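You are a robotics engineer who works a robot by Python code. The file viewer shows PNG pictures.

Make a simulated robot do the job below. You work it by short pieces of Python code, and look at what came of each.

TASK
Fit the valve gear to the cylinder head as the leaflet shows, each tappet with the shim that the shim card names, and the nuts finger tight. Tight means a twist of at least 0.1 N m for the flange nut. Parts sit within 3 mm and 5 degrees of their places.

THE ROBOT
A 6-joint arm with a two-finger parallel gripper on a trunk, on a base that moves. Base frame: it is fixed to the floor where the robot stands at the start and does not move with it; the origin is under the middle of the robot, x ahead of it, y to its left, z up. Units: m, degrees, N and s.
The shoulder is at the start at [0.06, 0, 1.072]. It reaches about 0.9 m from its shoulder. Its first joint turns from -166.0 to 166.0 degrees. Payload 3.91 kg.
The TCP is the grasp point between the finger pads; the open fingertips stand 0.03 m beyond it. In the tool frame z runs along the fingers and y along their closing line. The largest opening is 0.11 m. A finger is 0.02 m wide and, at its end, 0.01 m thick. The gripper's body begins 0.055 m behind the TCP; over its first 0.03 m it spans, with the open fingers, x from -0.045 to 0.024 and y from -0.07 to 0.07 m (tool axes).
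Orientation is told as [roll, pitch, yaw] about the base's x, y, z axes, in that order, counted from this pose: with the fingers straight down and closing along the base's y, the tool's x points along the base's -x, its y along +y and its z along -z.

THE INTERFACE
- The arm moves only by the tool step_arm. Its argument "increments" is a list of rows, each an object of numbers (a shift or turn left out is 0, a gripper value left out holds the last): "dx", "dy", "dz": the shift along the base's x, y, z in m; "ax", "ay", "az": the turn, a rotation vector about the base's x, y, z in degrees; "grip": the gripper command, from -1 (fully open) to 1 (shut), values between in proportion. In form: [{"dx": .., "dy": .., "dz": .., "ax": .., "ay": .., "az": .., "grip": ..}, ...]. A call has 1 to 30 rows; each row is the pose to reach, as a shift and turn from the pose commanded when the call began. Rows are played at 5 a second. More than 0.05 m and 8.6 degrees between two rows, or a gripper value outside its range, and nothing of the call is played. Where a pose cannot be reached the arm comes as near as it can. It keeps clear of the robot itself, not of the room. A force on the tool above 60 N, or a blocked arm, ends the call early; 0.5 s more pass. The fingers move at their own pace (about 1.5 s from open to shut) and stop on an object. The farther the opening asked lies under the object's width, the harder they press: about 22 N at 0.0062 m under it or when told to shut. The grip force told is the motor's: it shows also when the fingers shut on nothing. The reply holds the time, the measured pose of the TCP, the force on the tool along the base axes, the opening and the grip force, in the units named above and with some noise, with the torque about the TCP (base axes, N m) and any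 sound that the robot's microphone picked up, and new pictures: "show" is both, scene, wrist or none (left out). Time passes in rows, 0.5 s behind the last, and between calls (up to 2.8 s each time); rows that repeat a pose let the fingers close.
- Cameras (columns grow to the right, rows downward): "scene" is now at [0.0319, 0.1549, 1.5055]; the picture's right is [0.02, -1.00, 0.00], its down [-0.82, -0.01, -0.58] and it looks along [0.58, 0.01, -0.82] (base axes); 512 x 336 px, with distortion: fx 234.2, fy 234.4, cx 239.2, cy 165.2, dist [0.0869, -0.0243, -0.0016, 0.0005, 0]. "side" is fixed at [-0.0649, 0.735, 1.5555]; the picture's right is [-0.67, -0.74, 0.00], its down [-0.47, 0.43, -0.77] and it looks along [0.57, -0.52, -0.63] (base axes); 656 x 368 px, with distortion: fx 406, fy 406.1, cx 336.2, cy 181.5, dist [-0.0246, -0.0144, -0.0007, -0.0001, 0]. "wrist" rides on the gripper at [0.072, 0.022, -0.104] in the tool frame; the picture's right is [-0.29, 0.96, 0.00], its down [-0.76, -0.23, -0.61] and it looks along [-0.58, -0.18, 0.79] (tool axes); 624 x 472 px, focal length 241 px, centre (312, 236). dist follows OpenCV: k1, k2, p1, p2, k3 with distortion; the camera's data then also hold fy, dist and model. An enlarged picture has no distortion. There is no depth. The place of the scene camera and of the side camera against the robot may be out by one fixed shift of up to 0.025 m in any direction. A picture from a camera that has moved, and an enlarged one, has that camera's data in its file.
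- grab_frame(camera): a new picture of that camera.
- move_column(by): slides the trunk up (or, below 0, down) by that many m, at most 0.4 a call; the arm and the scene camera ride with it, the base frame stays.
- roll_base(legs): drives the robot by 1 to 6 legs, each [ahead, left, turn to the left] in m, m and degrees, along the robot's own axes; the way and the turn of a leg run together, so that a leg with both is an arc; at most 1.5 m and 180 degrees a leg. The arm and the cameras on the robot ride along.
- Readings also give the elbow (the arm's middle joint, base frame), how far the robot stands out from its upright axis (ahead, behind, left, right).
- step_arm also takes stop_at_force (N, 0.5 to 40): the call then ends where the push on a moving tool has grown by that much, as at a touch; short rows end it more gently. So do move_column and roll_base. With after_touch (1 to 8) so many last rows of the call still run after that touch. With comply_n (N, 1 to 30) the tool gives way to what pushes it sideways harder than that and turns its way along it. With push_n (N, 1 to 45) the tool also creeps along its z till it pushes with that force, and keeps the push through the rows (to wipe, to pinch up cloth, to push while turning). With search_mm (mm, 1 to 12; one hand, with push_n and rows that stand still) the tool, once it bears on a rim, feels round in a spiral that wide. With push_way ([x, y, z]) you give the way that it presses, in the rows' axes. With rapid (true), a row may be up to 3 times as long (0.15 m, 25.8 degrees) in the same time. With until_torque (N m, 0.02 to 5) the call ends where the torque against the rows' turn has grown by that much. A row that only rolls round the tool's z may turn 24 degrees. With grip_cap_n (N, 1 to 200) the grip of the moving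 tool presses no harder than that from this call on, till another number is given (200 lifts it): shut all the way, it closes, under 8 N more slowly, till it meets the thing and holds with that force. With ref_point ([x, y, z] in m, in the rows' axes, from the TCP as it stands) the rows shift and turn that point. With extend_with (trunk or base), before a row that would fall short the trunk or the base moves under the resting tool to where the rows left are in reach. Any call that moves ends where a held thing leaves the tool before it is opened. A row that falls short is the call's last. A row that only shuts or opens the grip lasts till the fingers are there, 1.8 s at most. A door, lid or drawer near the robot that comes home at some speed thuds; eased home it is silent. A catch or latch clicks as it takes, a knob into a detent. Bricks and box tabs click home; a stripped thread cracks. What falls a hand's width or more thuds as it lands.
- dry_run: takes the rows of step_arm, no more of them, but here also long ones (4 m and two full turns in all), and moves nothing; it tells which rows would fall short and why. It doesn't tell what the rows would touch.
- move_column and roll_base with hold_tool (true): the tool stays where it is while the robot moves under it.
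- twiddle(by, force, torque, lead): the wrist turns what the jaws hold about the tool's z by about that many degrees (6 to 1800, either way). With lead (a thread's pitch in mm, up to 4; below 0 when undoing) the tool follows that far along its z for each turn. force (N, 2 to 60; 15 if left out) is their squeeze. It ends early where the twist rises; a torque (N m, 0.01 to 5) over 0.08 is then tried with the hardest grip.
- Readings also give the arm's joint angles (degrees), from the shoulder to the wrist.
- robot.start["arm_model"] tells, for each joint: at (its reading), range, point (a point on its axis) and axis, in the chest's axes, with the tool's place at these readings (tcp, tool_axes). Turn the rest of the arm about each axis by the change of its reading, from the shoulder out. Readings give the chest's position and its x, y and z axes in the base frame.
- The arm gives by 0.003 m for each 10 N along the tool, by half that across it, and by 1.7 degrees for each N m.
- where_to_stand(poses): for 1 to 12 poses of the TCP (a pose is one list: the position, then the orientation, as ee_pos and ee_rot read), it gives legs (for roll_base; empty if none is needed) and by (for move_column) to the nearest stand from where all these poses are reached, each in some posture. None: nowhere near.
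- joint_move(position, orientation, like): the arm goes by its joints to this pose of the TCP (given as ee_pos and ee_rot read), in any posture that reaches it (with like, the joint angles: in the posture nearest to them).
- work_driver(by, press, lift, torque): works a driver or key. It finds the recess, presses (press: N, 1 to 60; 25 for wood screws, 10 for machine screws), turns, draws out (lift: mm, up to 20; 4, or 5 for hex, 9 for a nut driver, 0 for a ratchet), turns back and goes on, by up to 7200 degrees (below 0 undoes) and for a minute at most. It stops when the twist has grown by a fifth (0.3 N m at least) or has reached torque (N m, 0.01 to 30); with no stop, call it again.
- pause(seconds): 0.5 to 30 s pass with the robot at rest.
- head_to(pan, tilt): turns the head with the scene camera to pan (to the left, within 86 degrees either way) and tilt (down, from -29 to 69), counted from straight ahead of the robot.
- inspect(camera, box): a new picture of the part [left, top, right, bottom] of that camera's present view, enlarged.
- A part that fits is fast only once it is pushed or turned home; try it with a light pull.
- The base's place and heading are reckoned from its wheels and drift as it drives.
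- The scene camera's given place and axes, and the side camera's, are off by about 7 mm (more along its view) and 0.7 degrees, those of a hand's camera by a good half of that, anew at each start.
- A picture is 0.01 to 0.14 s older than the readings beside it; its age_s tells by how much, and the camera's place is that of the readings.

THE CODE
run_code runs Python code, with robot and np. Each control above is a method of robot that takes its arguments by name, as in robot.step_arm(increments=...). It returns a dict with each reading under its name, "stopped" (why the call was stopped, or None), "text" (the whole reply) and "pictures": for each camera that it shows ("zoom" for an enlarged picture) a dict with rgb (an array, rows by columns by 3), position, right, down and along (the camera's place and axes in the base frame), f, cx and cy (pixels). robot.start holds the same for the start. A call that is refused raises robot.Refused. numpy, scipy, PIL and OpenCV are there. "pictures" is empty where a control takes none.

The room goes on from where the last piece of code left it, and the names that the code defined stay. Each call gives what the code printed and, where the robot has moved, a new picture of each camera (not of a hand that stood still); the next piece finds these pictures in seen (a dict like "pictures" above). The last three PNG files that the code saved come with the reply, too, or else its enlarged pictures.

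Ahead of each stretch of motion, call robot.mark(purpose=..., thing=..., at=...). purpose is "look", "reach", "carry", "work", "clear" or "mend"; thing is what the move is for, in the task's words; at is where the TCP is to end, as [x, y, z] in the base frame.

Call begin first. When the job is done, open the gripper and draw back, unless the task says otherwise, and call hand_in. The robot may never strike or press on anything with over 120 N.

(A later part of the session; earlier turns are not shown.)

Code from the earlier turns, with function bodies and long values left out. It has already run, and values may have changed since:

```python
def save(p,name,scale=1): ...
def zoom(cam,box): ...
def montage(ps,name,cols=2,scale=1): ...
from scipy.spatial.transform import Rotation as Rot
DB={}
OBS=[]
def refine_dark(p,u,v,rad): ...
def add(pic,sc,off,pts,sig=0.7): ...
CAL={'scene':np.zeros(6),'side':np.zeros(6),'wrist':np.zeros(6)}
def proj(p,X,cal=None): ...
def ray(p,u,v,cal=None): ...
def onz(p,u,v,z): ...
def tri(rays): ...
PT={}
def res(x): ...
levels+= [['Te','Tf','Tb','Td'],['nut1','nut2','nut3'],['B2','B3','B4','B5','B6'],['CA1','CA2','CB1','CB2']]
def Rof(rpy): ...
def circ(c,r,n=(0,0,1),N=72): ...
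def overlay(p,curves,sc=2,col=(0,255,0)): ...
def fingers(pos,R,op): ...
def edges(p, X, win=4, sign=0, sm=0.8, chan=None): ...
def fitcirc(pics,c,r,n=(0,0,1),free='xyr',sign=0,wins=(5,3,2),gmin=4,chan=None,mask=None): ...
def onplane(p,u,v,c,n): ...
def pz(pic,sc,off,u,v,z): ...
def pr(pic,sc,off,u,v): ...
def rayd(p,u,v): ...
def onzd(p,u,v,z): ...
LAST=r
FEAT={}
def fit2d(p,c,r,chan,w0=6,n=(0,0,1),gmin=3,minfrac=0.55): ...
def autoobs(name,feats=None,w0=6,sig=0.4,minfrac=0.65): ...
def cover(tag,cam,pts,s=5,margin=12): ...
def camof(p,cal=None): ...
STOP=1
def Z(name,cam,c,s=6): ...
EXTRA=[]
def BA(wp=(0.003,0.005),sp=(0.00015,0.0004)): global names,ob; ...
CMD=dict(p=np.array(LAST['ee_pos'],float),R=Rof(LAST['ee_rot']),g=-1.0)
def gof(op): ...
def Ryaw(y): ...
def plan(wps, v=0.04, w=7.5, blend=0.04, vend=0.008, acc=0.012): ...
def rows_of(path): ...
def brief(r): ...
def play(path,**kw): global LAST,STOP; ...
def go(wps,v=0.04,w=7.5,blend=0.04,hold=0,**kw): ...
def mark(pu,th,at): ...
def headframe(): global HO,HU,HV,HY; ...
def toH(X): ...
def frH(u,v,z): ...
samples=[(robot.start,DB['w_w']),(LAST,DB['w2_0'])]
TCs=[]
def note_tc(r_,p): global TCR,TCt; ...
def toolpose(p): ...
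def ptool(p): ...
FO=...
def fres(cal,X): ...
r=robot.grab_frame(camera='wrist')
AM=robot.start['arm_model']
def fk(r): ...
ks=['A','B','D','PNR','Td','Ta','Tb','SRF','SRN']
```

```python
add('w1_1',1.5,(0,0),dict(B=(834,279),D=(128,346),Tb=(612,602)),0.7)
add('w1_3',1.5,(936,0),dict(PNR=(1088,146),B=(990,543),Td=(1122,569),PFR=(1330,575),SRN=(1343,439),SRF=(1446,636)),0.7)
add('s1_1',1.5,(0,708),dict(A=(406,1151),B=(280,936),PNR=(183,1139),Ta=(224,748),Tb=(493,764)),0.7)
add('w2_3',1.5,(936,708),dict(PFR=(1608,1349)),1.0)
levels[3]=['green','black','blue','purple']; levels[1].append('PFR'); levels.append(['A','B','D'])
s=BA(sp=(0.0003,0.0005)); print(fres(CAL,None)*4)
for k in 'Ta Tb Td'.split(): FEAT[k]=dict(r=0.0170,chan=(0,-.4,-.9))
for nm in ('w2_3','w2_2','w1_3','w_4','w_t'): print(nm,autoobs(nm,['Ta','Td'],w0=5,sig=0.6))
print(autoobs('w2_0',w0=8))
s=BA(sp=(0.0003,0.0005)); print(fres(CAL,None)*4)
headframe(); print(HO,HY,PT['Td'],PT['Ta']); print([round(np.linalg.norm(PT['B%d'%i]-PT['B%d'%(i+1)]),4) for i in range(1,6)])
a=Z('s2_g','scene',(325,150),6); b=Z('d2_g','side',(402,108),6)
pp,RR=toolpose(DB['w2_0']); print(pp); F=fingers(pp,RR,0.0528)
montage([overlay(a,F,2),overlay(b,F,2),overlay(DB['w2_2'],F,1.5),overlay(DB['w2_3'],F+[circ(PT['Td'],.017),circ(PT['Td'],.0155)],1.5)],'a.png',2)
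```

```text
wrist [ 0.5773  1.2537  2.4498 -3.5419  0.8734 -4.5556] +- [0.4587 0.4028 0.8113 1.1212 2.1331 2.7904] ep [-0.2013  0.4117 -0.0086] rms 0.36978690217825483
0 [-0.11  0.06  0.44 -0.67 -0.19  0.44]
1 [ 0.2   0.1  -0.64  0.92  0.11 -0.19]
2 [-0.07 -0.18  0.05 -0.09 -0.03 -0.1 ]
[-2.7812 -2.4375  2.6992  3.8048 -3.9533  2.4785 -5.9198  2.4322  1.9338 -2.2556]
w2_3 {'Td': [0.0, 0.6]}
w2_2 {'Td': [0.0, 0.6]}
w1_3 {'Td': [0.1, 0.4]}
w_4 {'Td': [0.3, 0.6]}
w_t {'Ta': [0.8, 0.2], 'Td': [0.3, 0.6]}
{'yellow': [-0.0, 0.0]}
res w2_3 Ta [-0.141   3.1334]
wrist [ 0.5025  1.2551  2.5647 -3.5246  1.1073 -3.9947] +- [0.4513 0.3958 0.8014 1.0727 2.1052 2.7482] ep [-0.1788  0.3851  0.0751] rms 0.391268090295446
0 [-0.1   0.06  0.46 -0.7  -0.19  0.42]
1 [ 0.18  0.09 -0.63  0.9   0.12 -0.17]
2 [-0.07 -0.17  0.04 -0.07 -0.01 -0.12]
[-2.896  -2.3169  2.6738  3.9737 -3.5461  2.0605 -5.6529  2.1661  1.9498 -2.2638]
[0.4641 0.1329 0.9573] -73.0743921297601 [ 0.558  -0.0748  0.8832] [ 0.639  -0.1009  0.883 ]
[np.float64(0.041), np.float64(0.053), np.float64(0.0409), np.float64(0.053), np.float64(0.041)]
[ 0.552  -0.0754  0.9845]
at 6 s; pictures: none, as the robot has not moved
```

View /workdir/runs/start0/a.png

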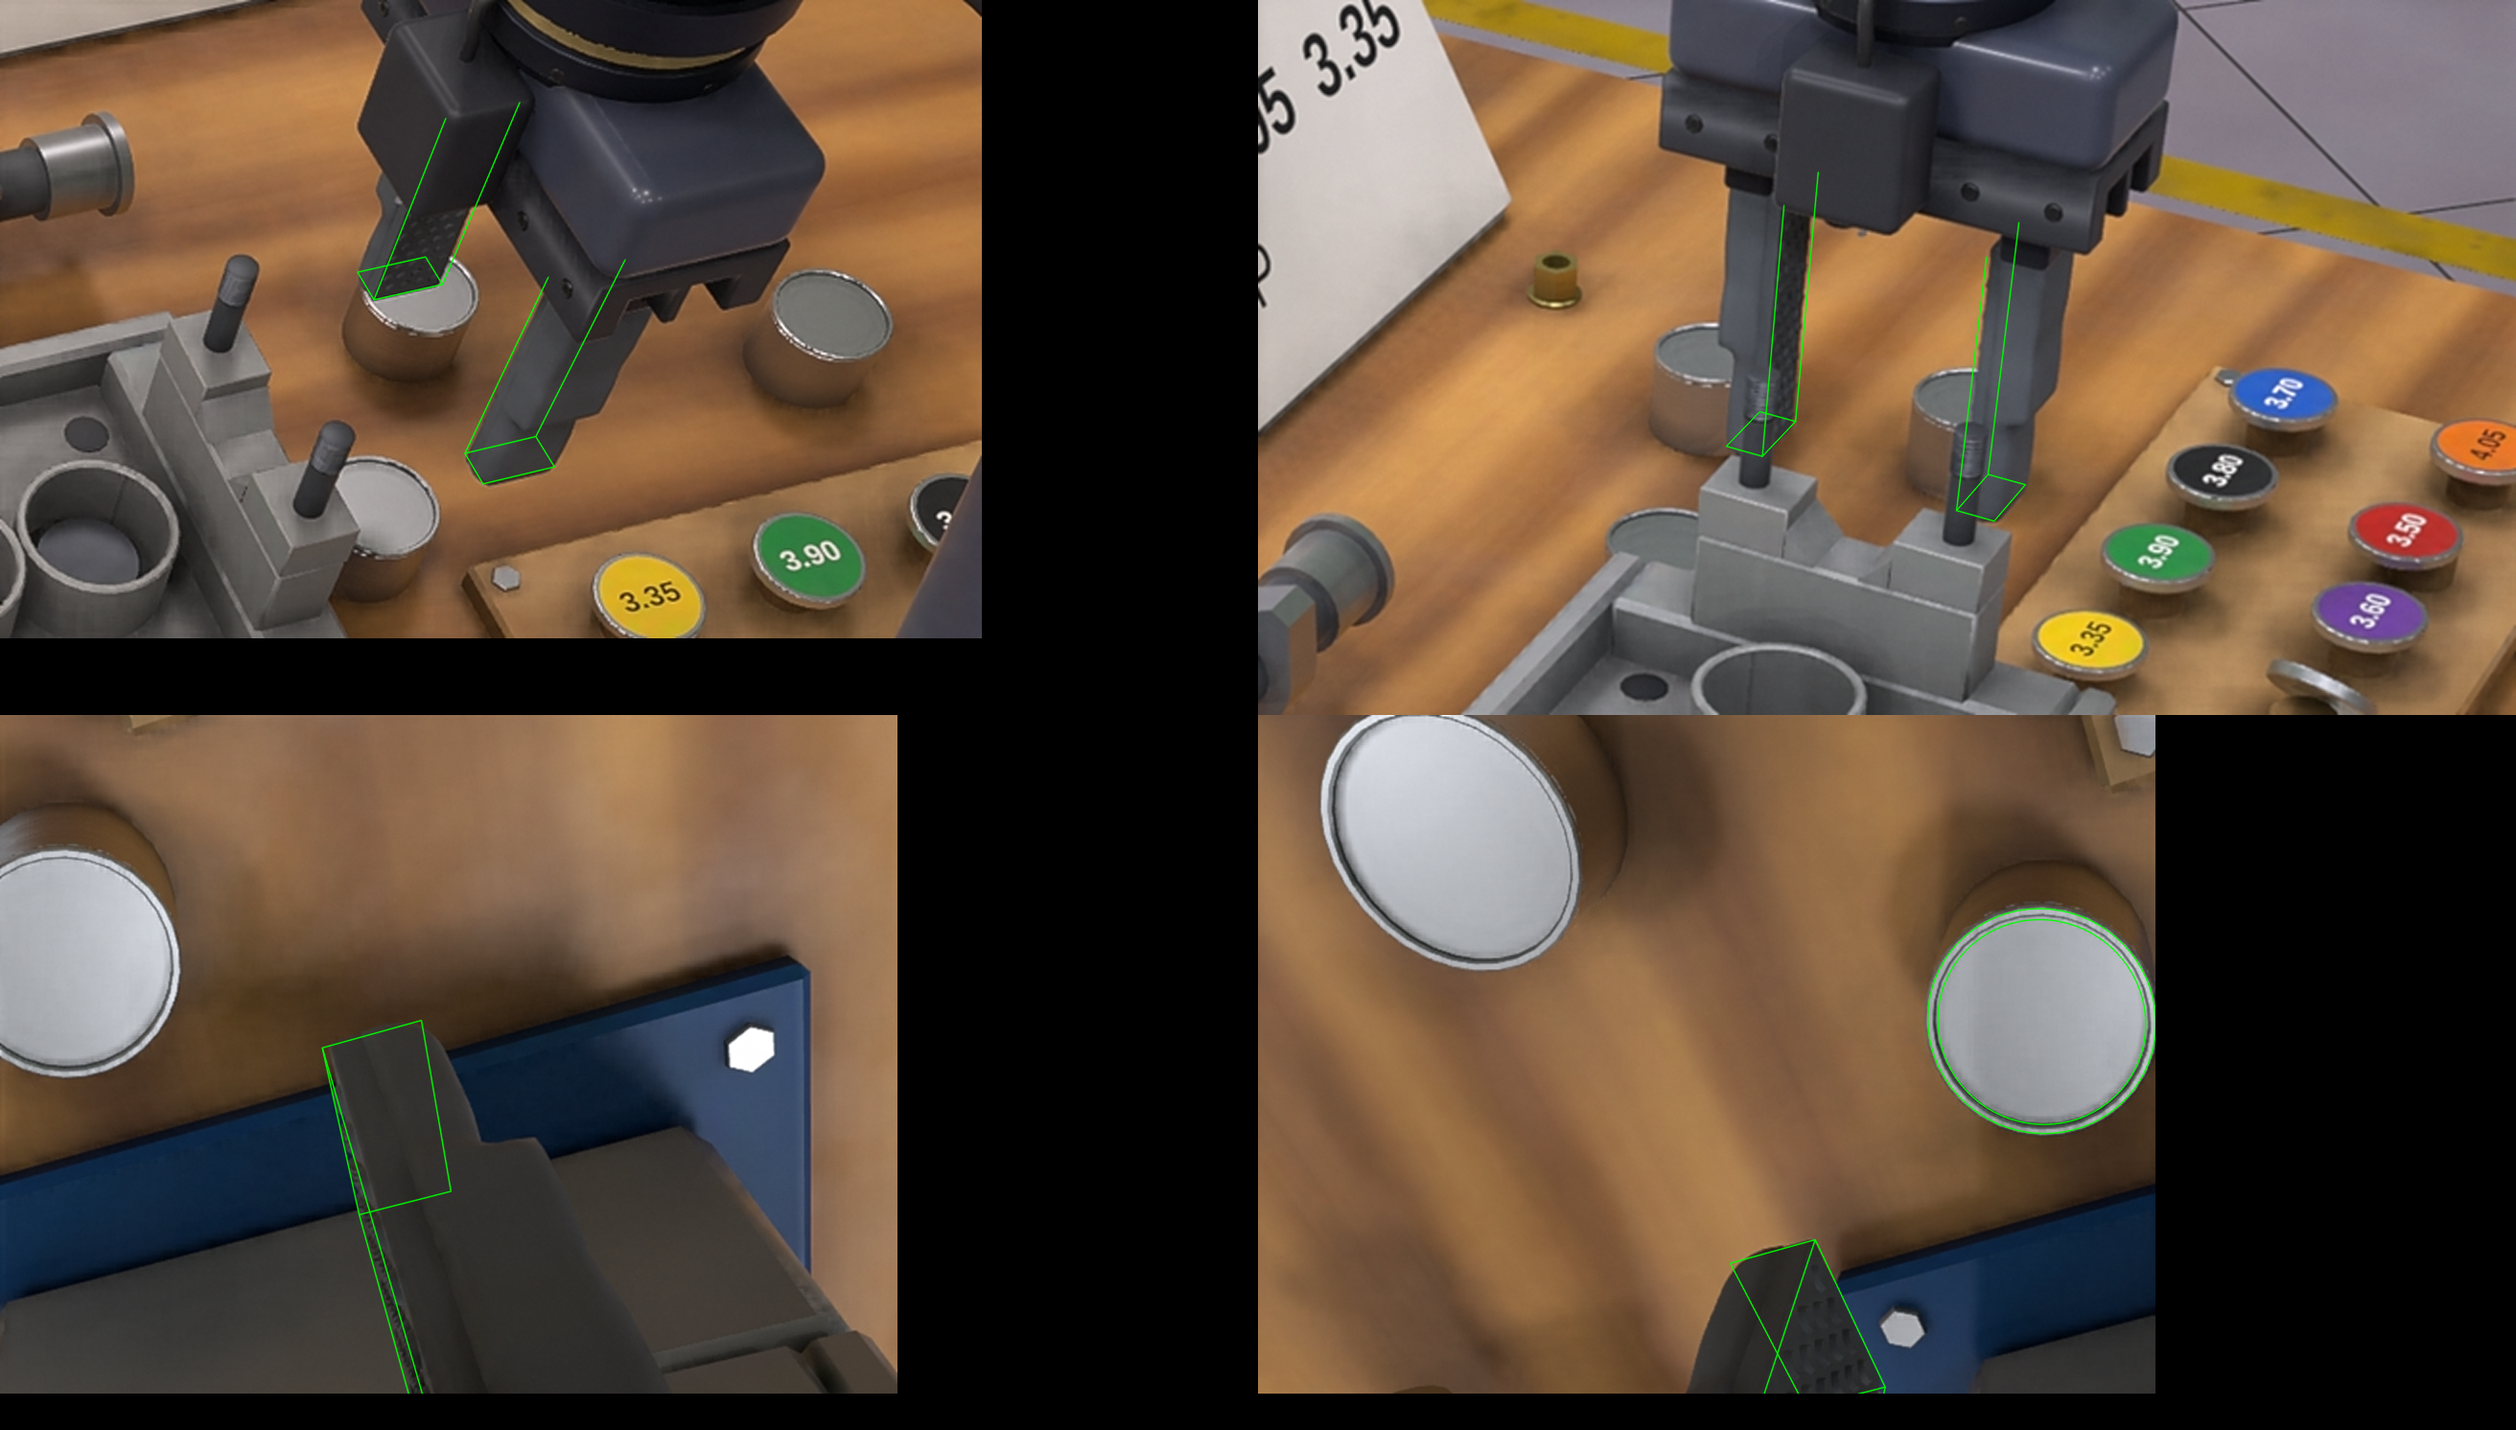

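```python
TCt=np.array([0.072,0.022,-0.1038])
def note_tc(r_,p):
    Rt=Rof(r_['ee_rot']); camof(p); TCs.append((Rt.T@(p['position']-np.array(r_['ee_pos'])),Rt.T@p['_R']))
s=BA(sp=(0.0003,0.0005)); headframe(); print(HO,HY,PT['Td'],toolpose(DB['w2_0'])[0])
print([round(np.linalg.norm(PT['B%d'%i]-PT['B%d'%(i+1)]),4) for i in range(1,6)])
print(fitcirc(['s_hl','w_3','d_hm','w1_0'],PT['B3'],0.0178,free='xyzr',sign=1))
ims=[]
for nm,k in (('w1_3','B5'),('s1_2','B5'),('w_3','B3'),('d_hl','B2')):
    c=PT[k].copy(); ims.append(overlay(DB[nm],[circ(c-[0,0,0.018],0.014),circ(c-[0,0,0.0225],0.0178)],1.5))
montage(ims,'a.png',2)
for k in ('N2','SLF','SLN','SRF','SRN','PNL','A','yellow','green','Te','Tf','CA1','nut1'): print(k,toH(PT[k]))
```

```text
wrist [ 1.2522  0.4888  3.1309 -3.3168 -1.0598 -1.9973] +- [0.4129 0.3802 0.7669 1.0726 1.9626 2.5757] ep [-0.1268  0.6752  0.0196] rms 0.3898020787196482
0 [-0.16 -0.04  0.48 -0.78 -0.14  0.35]
1 [ 0.13 -0.01 -0.64  0.8   0.15 -0.21]
2 [ 0.03  0.04  0.04  0.04 -0.06 -0.14]
[0.4644 0.1331 0.9563] -73.24170576909009 [ 0.5577 -0.0749  0.8822] [ 0.5512 -0.0762  0.9843]
[np.float64(0.041), np.float64(0.0529), np.float64(0.0409), np.float64(0.0529), np.float64(0.041)]
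(array([0.4585, 0.1526, 0.9563]), np.float64(0.017809150762803195), array([0., 0., 1.]), (288, 0.24))
N2 [-0.0549 -0.0419  0.9331]
SLF [-0.1514  0.0263  1.014 ]
SLN [-0.1515 -0.0257  1.014 ]
SRF [0.1519 0.0262 1.014 ]
SRN [ 0.1519 -0.0257  1.014 ]
PNL [-0.1737 -0.0739  0.8665]
A [ 0.2582 -0.1037  0.8679]
yellow [ 0.2851 -0.0197  0.882 ]
green [ 0.3353 -0.0195  0.8823]
Te [-0.3408  0.1868  0.882 ]
Tf [-0.4178  0.1325  0.882 ]
CA1 [-0.3188  0.122   0.8745]
nut1 [-0.396   0.0358  0.8687]
at 6 s; pictures: a.png
```

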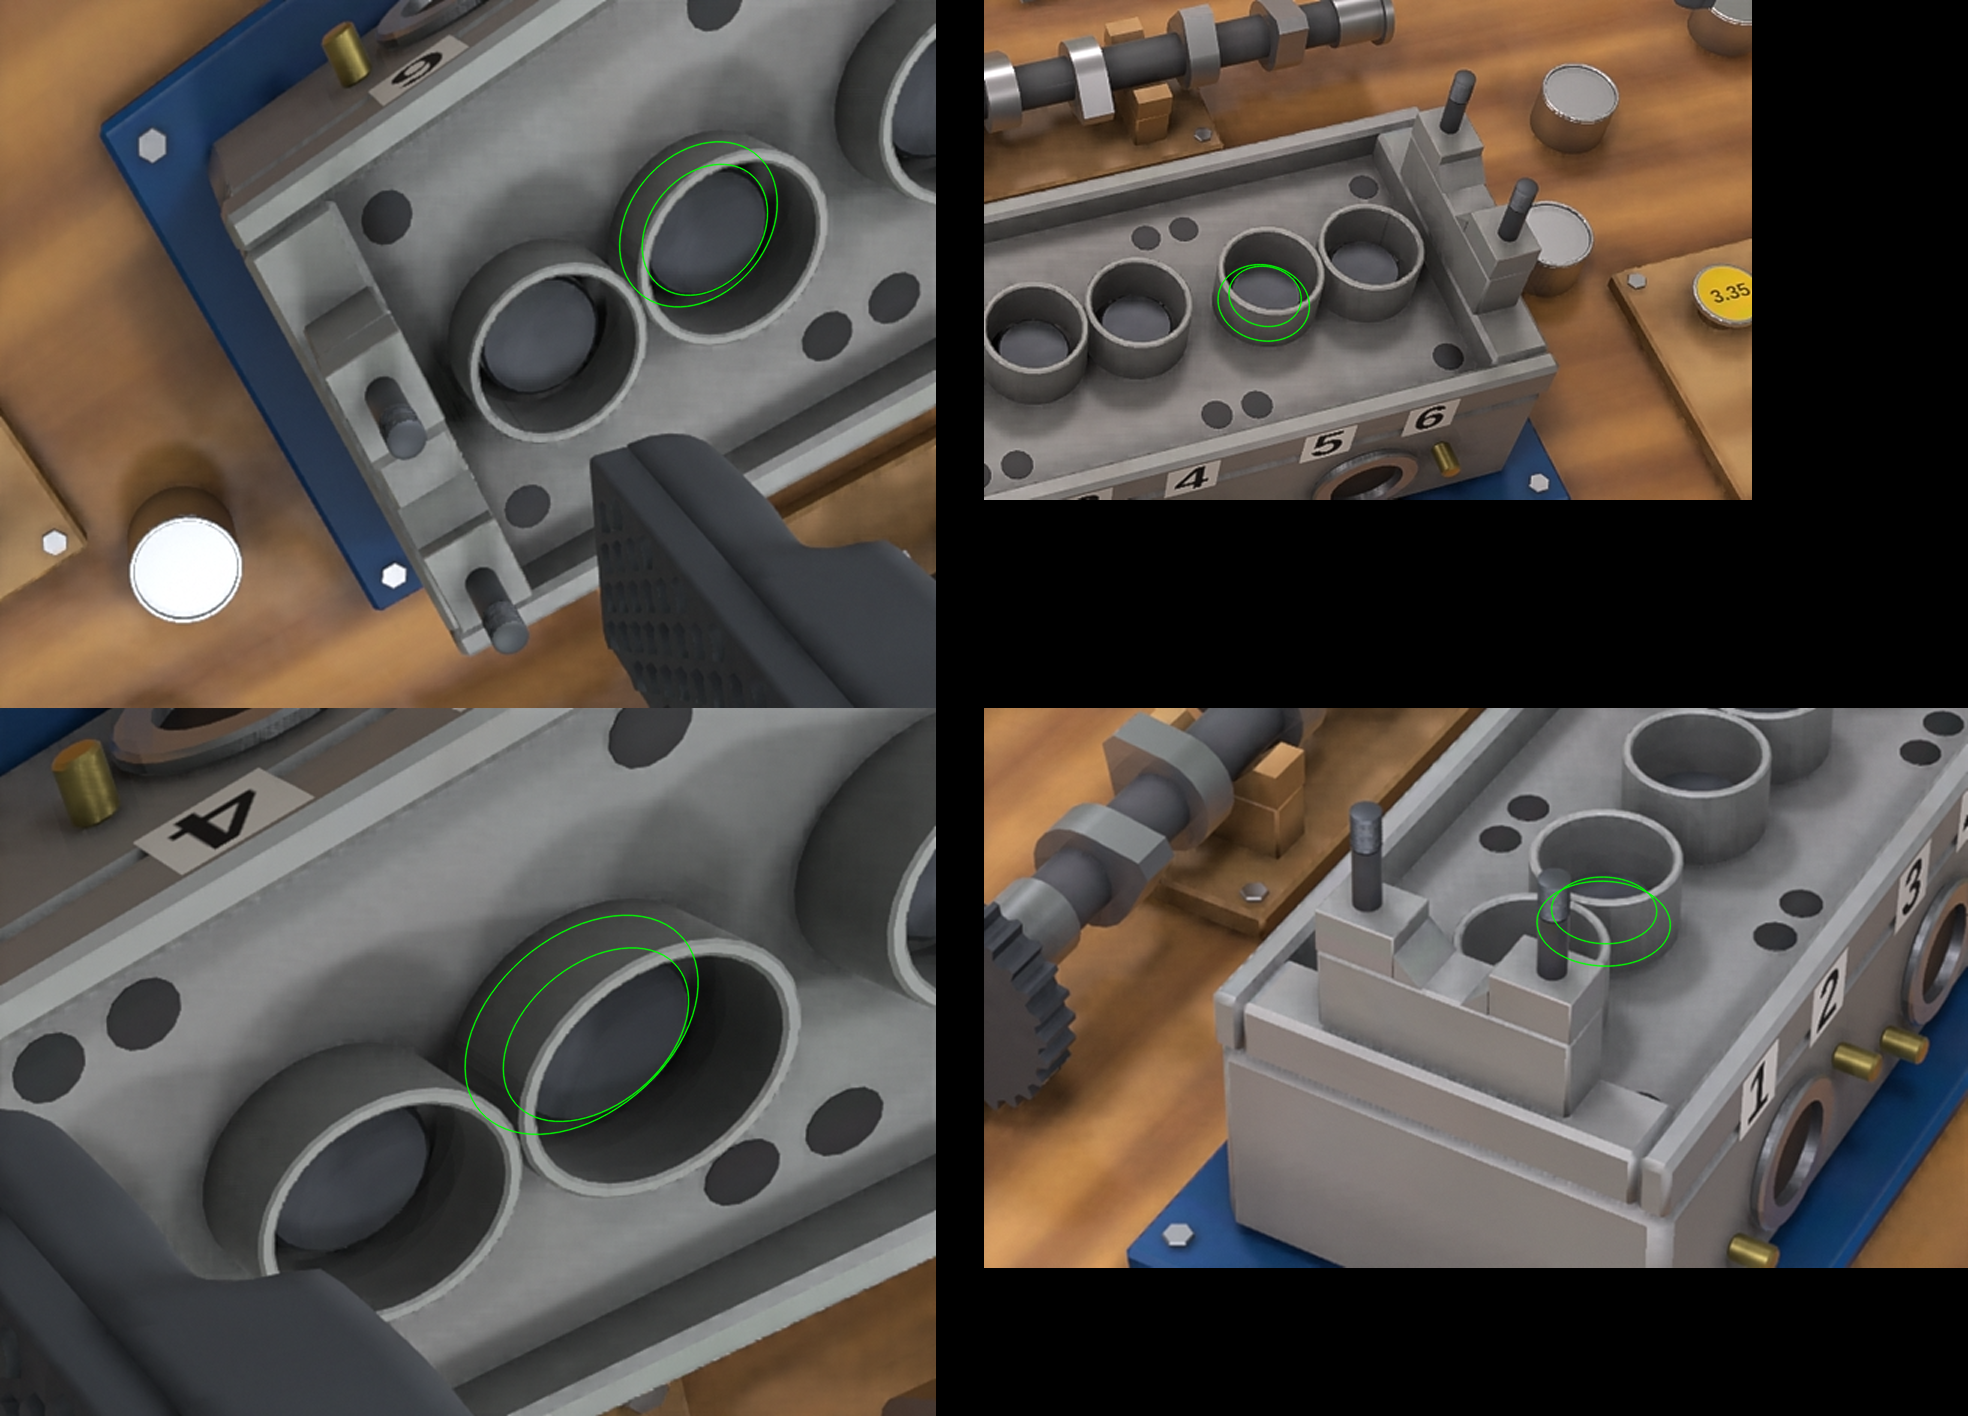

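```python
def wframe():
    g=dict(robot.grab_frame(camera='wrist')['pictures']['wrist'],cam='wrist',stop=STOP); return g
def sync(rot=True,quiet=False):
    g=wframe(); p,R=toolpose(g)
    if not quiet: print('true-cmd mm',np.round((p-CMD['p'])*1000,1),'deg',np.round(np.degrees(Rot.from_matrix(R@CMD['R'].T).as_rotvec()),2),'true-ee',np.round((p-np.array(LAST['ee_pos']))*1000,1))
    CMD['p']=p
    if rot: CMD['R']=R
    return g
def ZP(name,X,s=4,cam='wrist'):
    g=dict(robot.grab_frame(camera=cam)['pictures'][cam],cam=cam); return Z(name,cam,proj(g,np.asarray(X)),s)
def grip(op,n=1,**kw):
    return play([(CMD['p'].copy(),CMD['R'],gof(op))]*n,**kw)
sync()
t=PT['Td'].copy(); t[2]+=0.022
mark('reach','tappet',t)
r=go([(t+[0,0,0.03],Ryaw(HY+180),0.046),(t,)],v=0.03)
sync()
p=ZP('w3_0',PT['Td'],3); pp,RR=toolpose(p)
print(autoobs('w3_0',['Td'],w0=8,sig=0.7,minfrac=0.4))
save(dict(rgb=overlay(p,fingers(pp,RR,LAST['opening'])+[circ(PT['Td'],.017)],2)),'a.png')
```

```text
true-cmd mm [-1.1 -0.8 -0.7] deg [-0.2   0.03 -0.16] true-ee [ 0.1  0.3 -0.1]
t 8.1 pos [0.5577, -0.0752, 0.9154] rot [-1.2, 0.0, 107.0] F [-4.3, -0.5, 27.0] M [0.11, -0.59, 0.04] op 0.0455 gf 0.1 | cmd [ 0.5577 -0.0749  0.9042] stopped: None
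   > joints allow a turn about the tool's z of: [290.0, -50.0]
true-cmd mm [0.9 0.8 9.8] deg [ 0.37 -1.08  0.35] true-ee [ 0.9  1.1 -1.4]
{}
at 8 s; pictures: scene, wrist, side, a.png
```

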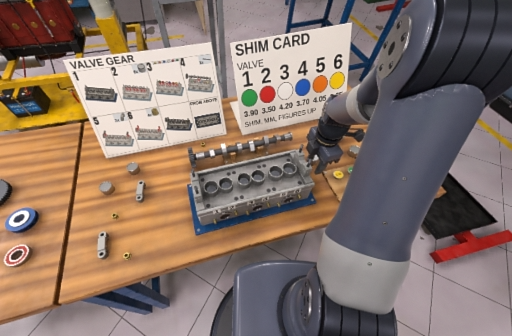

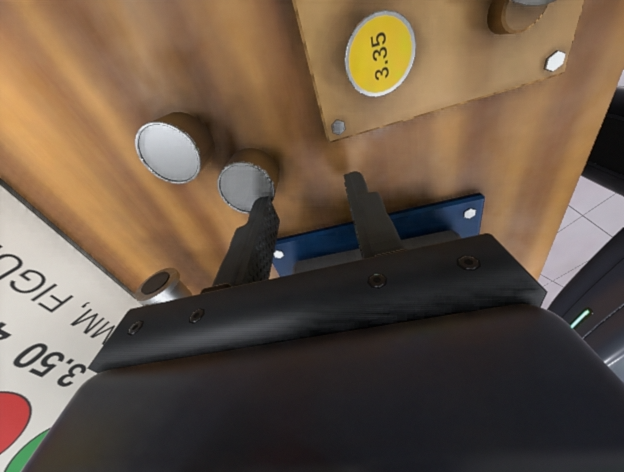

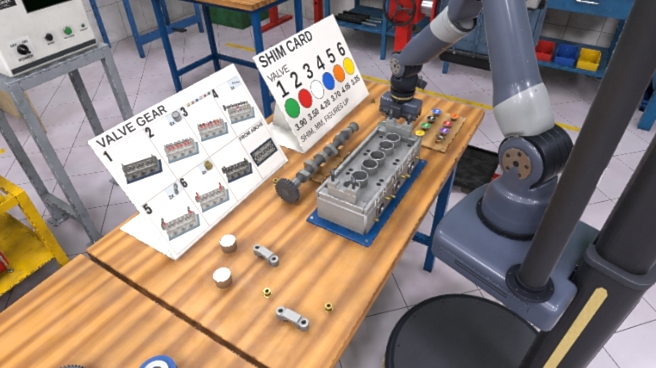

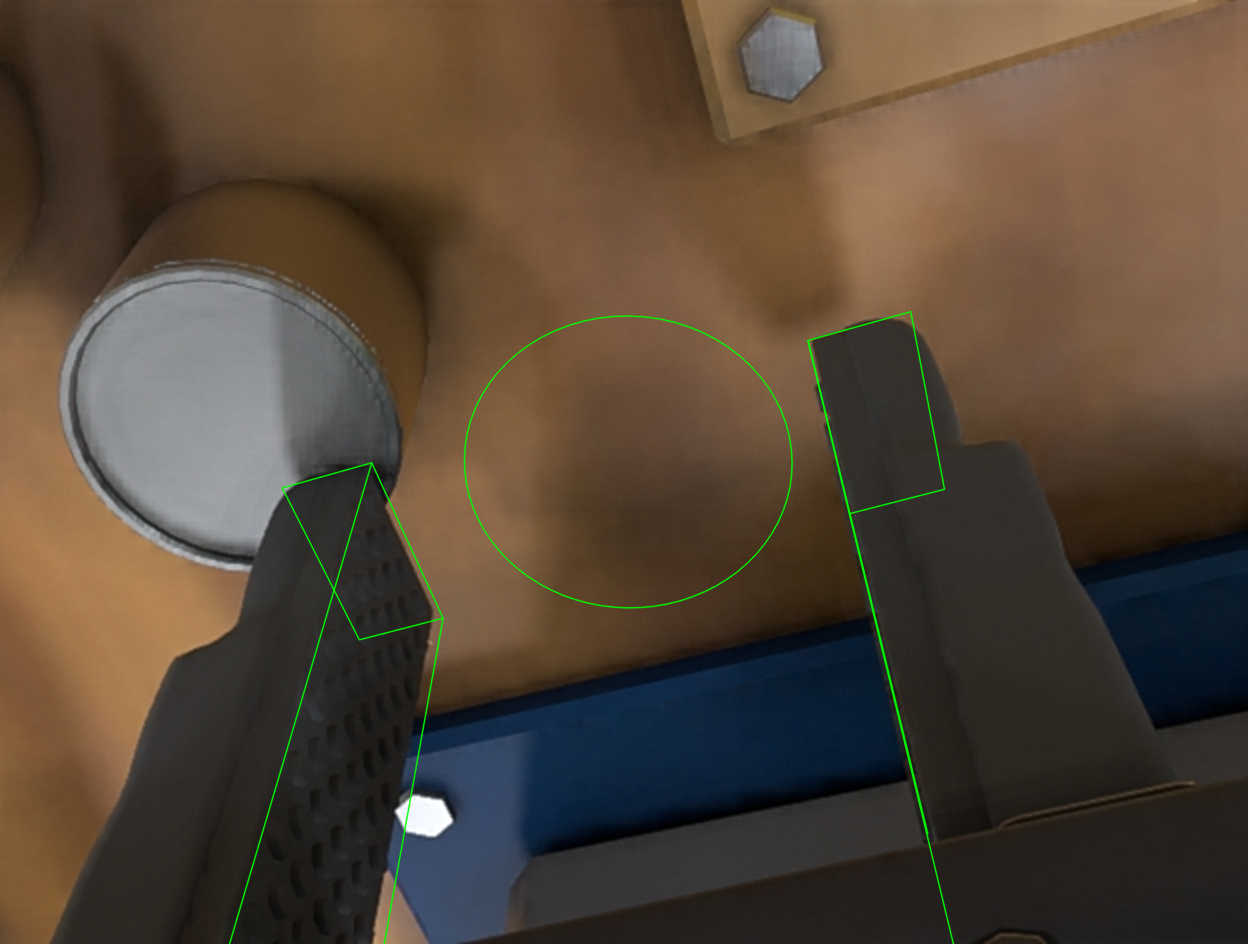

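```python
CMD.update(p=t.copy(),R=Ryaw(HY+180))
OBS[:]=[o for o in OBS if not(o[0]=='w3_0')]
p=DB['w3_0']; c=pz('w3_0',2,(0,0),228,415,0.8822); print(c)
print(fitcirc(['w3_0'],c,0.017,free='xy',chan=(0,-.4,-.9),wins=(6,3,2)))
q=ZP('w3_1',PT['Ta'],3); print(fitcirc(['w3_1'],PT['Ta'],0.017,free='xy',chan=(0,-.4,-.9),wins=(8,4,2)),PT['Ta'])
TdN=fitcirc(['w3_0'],c,0.017,free='xy',chan=(0,-.4,-.9),wins=(6,3,2))[0]
a=ZP('s3',TdN,5,'scene'); b=ZP('d3',TdN,5,'side')
cs=[circ(TdN,.0172),circ(PT['Ta'],.0172),circ(PT['Tb'],.0172)]
montage([overlay(a,cs,1.5),overlay(b,cs,1.5),overlay(q,cs,1.5)],'a.png',2)
```

```text
[ 0.5984 -0.0808  0.8822]
(array([ 0.5984, -0.0795,  0.8822]), np.float64(0.017), array([0., 0., 1.]), (30, 0.61))
(array([ 0.6391, -0.1   ,  0.882 ]), np.float64(0.017), array([0., 0., 1.]), (73, 0.53)) [ 0.6386 -0.1013  0.882 ]
at 8 s; pictures: a.png
```

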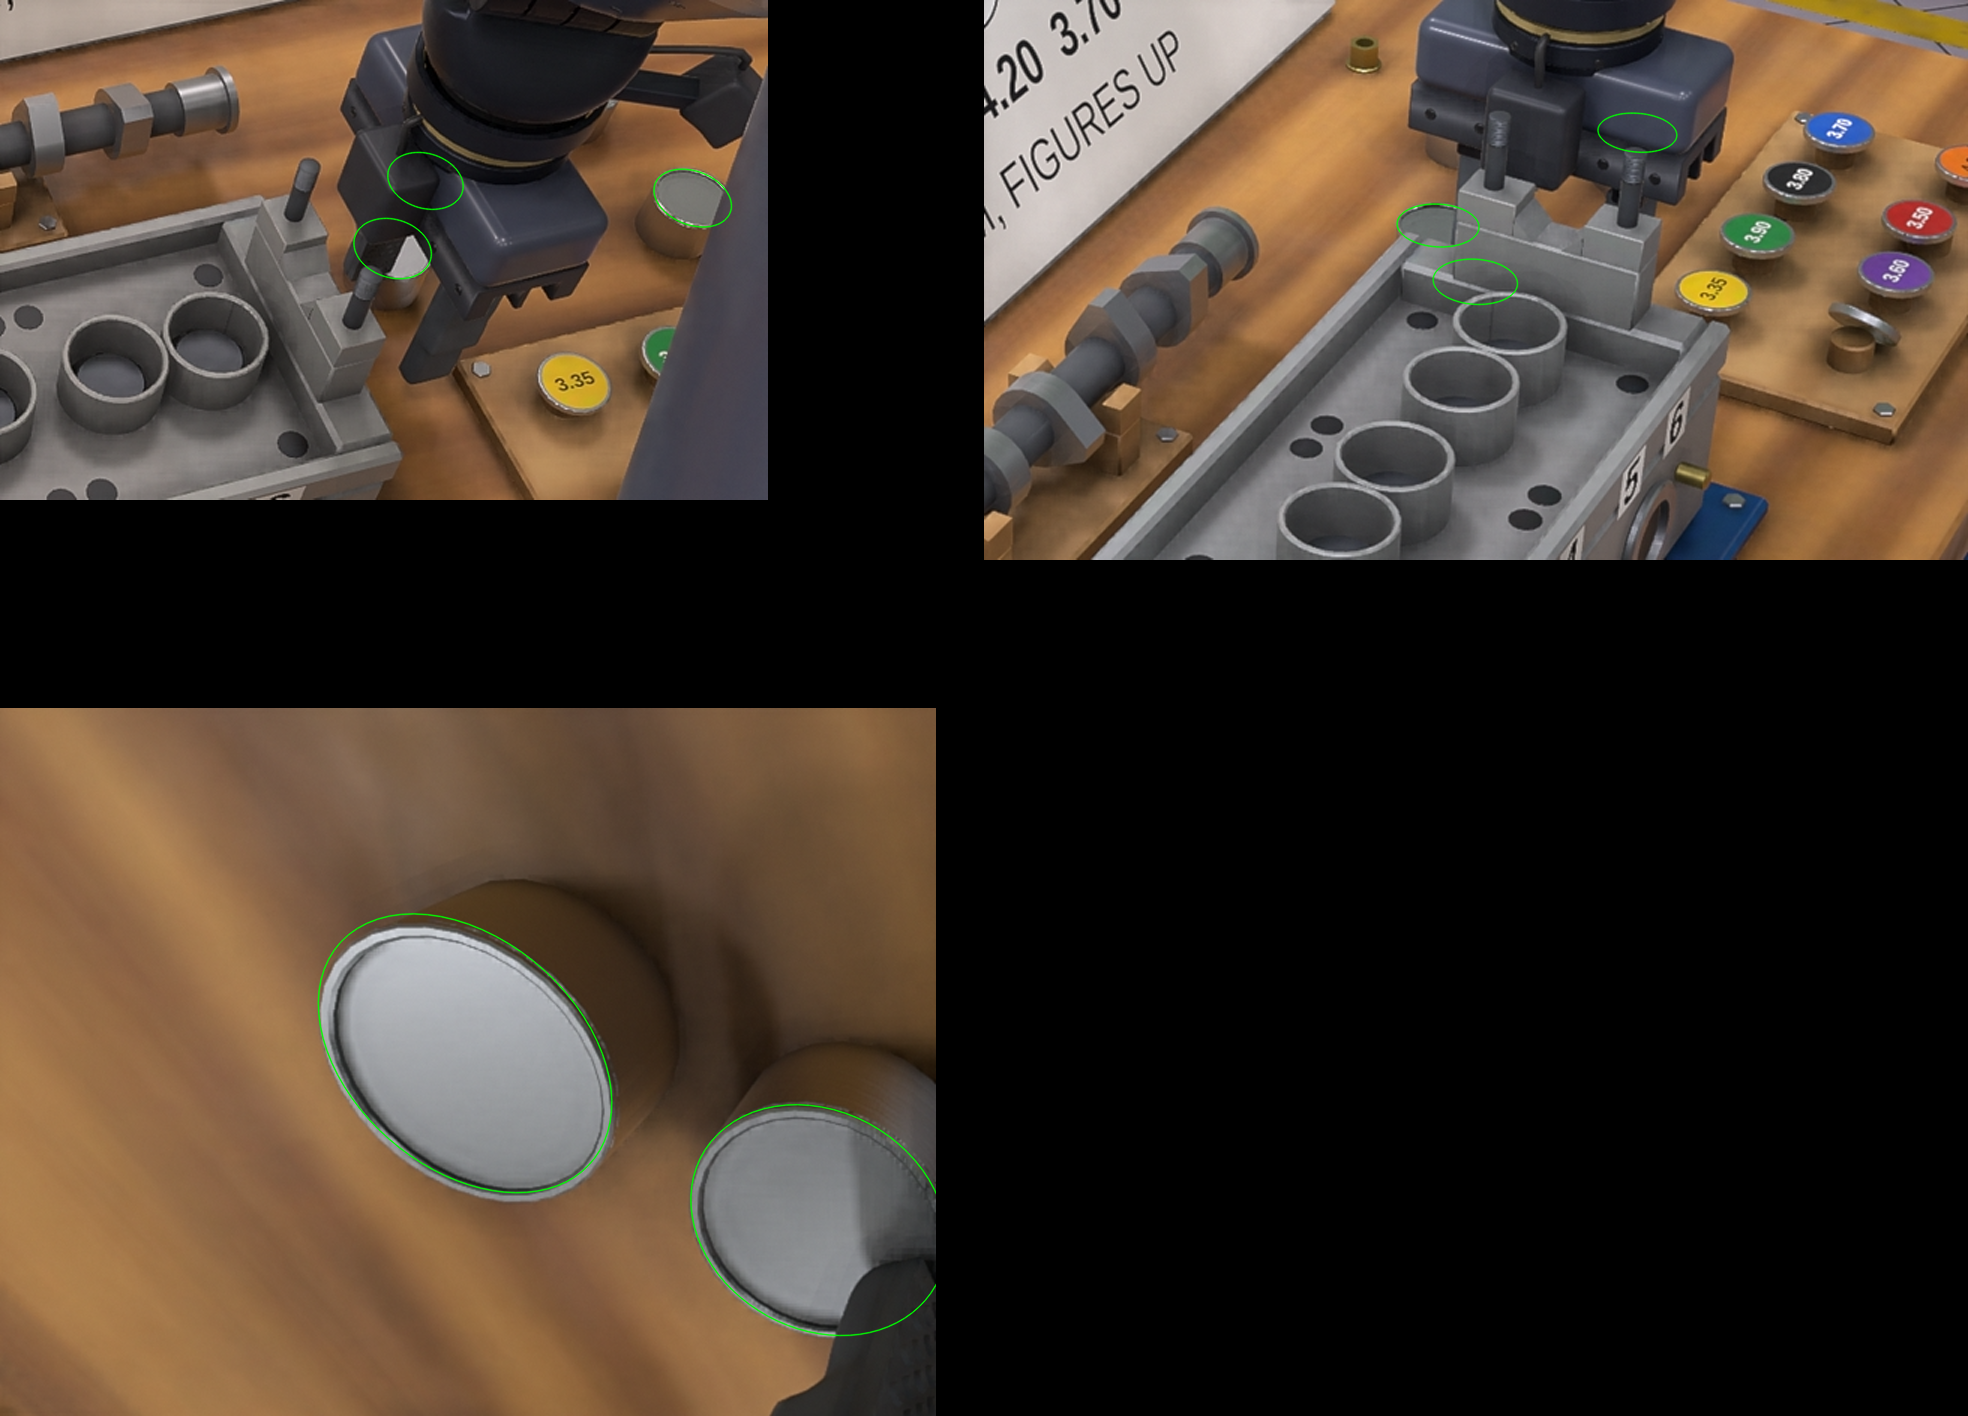

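```python
for k in ('A','B','D','PNR','PFR','PNL','PFL'): FEAT[k]=dict(r=0.0038,chan=(0,-.4,-.9))
ZP('w3_2',PT['yellow'],3); ZP('w3_3',PT['A'],3); ZP('w3_4',PT['PNR'],4)
for nm in ('w3_0','w3_1','w3_2','w3_3','w3_4'): print(nm,autoobs(nm,['A','B','PNR','PFR','yellow','Ta'],w0=12,sig=1.0,minfrac=0.3))
for o in OBS:
    if o[1]=='Td': o[1]='Td0'
PT['Td0']=PT['Td']; levels[4]=['Te','Tf','Tb','Td0','Ta']; PT['Td']=TdN.copy()
t=TdN+[0,0,0.042]
mark('mend','tappet',t)
r=go([(CMD['p']+[0,0,0.028],),(t+[0,0,0.004],Ryaw(HY+195),0.046)],v=0.025,blend=0.008)
sync()
p=ZP('w4_0',PT['Td'],3); pp,RR=toolpose(p)
save(dict(rgb=overlay(p,fingers(pp,RR,LAST['opening'])+[circ(PT['Td'],.017)],2)),'a.png')
```

```text
w3_0 {'B': [-0.6, 1.0], 'PFR': [-0.4, 0.3]}
w3_1 {'Ta': [0.1, 1.4]}
w3_2 {'B': [-0.6, 1.0], 'yellow': [-0.7, 1.0]}
w3_3 {'A': [-0.9, 1.1]}
w3_4 {'PNR': [-0.9, 0.6]}
t 9.8 pos [0.599, -0.0793, 0.9293] rot [0.0, -0.3, 122.0] F [0.4, -0.2, 0.4] M [0.01, 0.01, 0.0] op 0.0466 gf 0.1 | cmd [ 0.5984 -0.0795  0.9282] stopped: None
   > joints allow a turn about the tool's z of: [300.0, -40.0]
true-cmd mm [1.5 1.1 1. ] deg [0.28 0.13 0.33] true-ee [ 0.8  0.9 -0.1]
at 10 s; pictures: scene, wrist, side, a.png
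```

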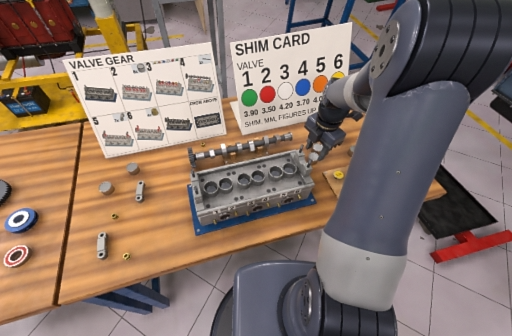

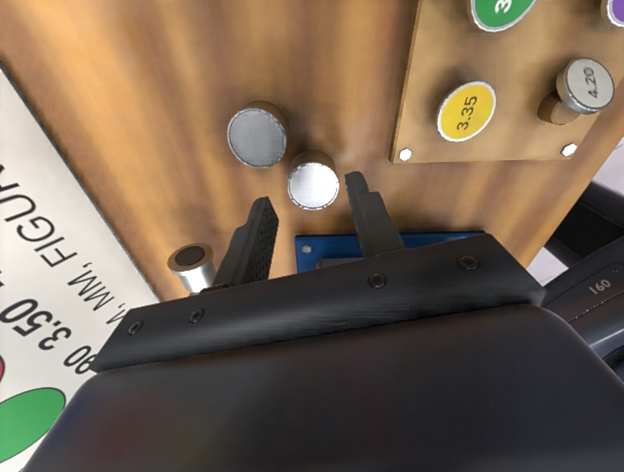

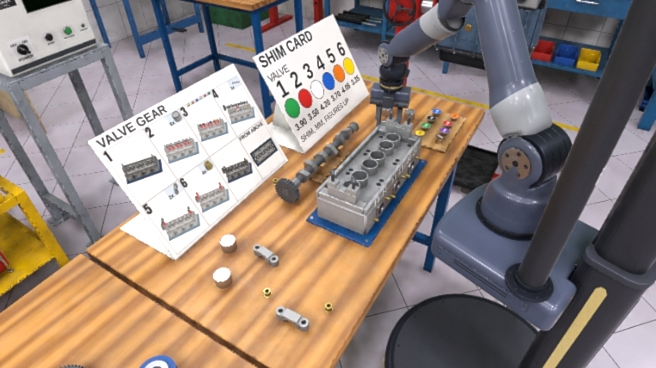

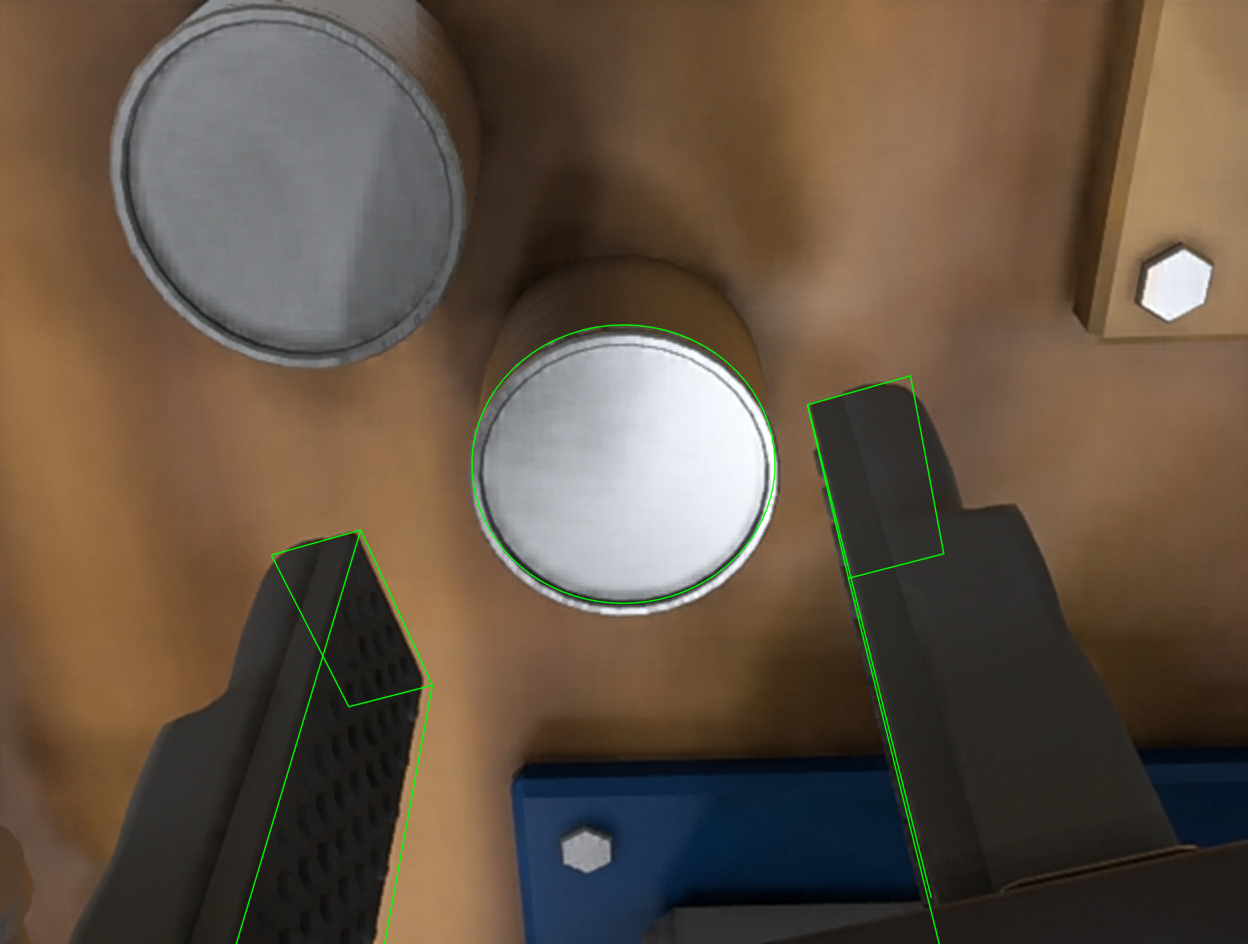

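```python
LOG=[]
ZP('w4_1',PT['yellow'],3); ZP('w4_2',PT['A']+[0,-.02,0],3); ZP('w4_3',PT['Ta'],3)
for nm in ('w4_0','w4_1','w4_2','w4_3'): print(nm,autoobs(nm,['A','B','PNR','PFR','yellow','Ta'],w0=12,sig=1.0,minfrac=0.4))
print(autoobs('w4_0',['Td'],w0=12,sig=1.0,minfrac=0.4),autoobs('w3_0',['Td'],w0=12,sig=1.0,minfrac=0.3))
levels[4].append('Td')
s=BA(sp=(0.0007,0.0007)); headframe(); print(HO,HY,PT['Td'],fres(CAL,None)*4)
print([round(np.linalg.norm(PT['B%d'%i]-PT['B%d'%(i+1)]),4) for i in range(1,6)])
g=wframe(); print(g['position'],g['age_s'])
```

```text
w4_0 {'B': [0.0, 1.5], 'PFR': [0.1, 1.4], 'Ta': [-0.1, 2.2]}
w4_1 {'A': [0.5, 1.2], 'B': [0.0, 1.5], 'yellow': [-0.2, 1.2]}
w4_2 {'A': [0.6, 1.2], 'yellow': [-0.2, 1.2]}
w4_3 {'Ta': [-0.1, 2.2]}
{'Td': [0.1, 1.3]} {'Td': [-0.0, 0.6]}
res w2_3 Ta [0.6999 4.7229]
wrist [ 1.2978  0.5176  3.0841 -3.2009 -0.2096 -2.7526] +- [0.413  0.387  0.7993 1.1494 2.012  2.566 ] ep [-0.0382  0.5085  0.0667] rms 0.41137477820296237
0 [-0.03  0.03  0.54 -0.78 -0.19  0.62]
1 [ 0.3  -0.03 -0.62  1.01  0.18  0.04]
2 [0.16 0.63 0.31 0.08 0.03 0.01]
3 [-0.42 -0.26  0.42  0.06  0.01  0.15]
4 [ 0.01 -0.35 -0.81 -0.02 -0.14 -0.91]
[0.4642 0.1332 0.9568] -73.16676017544945 [ 0.5979 -0.0792  0.8828] [-3.2708 -2.1935  2.779   4.5184  0.0244 -0.2181 -3.4616  0.6456  2.2842 -2.6437]
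[np.float64(0.0409), np.float64(0.0529), np.float64(0.0408), np.float64(0.0529), np.float64(0.041)]
[ 0.6197 -0.1516  1.0326] 0.045
at 10 s; pictures: 127_zoom.png, 129_zoom.png, 131_zoom.png
```

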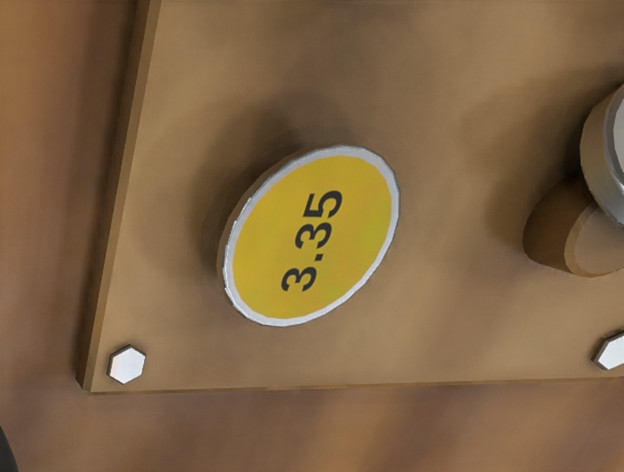

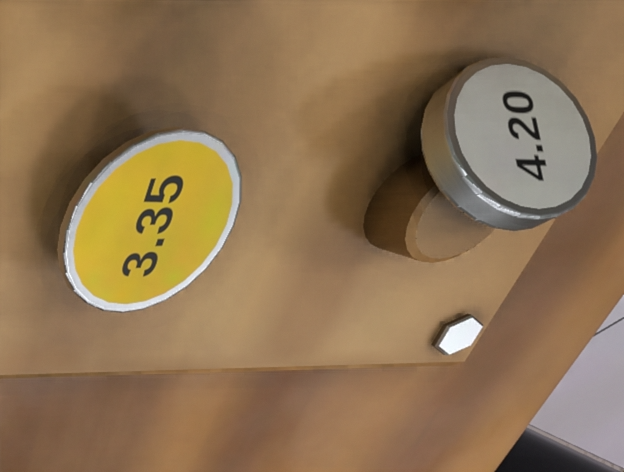

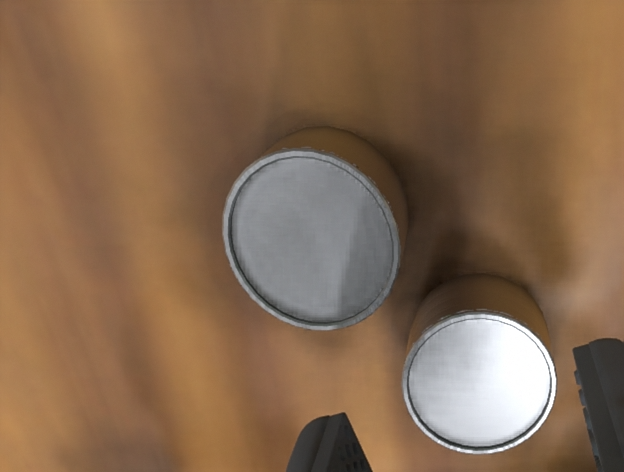

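```python
OBS[:]=[o for o in OBS if not(o[0]=='w2_3' and o[1]=='Ta')]
_tp=toolpose
def toolpose(p):
    pp,R=_tp(p)
    if p.get('stop') in CAL['st']:
        e=CAL['st'][p['stop']]; Q=Rot.from_rotvec(e[3:]).as_matrix(); C=np.asarray(p['position']); pp=C+e[:3]+Q@(pp-C); R=Q@R
    return pp,R
sync()
t=PT['Td']+[0,0,0.022]
mark('reach','tappet',t)
r=go([(t+[0,0,0.012],Ryaw(HY+195)),(t,)],v=0.02,stop_at_force=6)
if not r['stopped']:
    r=grip(0.0,1)
g=wframe(); pp,RR=toolpose(g); print(pp)
p=ZP('w5_0',PT['Td'],3)
save(dict(rgb=overlay(p,fingers(pp,RR,LAST['opening'])+[circ(PT['Td'],.017)],2)),'a.png')
```

```text
true-cmd mm [ 0.1 -0.3 -0.8] deg [-0.   -0.01 -0.05] true-ee [ 0.9  0.6 -0.9]
t 11.1 pos [0.5967, -0.0807, 0.9058] rot [0.0, -0.3, 121.9] F [1.1, 0.1, 0.0] M [0.0, -0.01, 0.0] op 0.0466 gf 0.0 | cmd [ 0.5979 -0.0792  0.9048] stopped: None
   > joints allow a turn about the tool's z of: [300.0, -40.0]
t 11.9 pos [0.5969, -0.081, 0.9056] rot [0.2, 0.2, 121.8] F [-0.1, -0.1, -0.2] M [-0.02, 0.0, 0.01] op 0.0346 gf 22.8 | cmd [ 0.5979 -0.0792  0.9048] stopped: None
   > mean force: [-0.24, -0.28, 0.38]
   > joints allow a turn about the tool's z of: [300.0, -40.0]
[ 0.597  -0.0786  0.9051]
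at 12 s; pictures: scene, wrist, side, a.png
```

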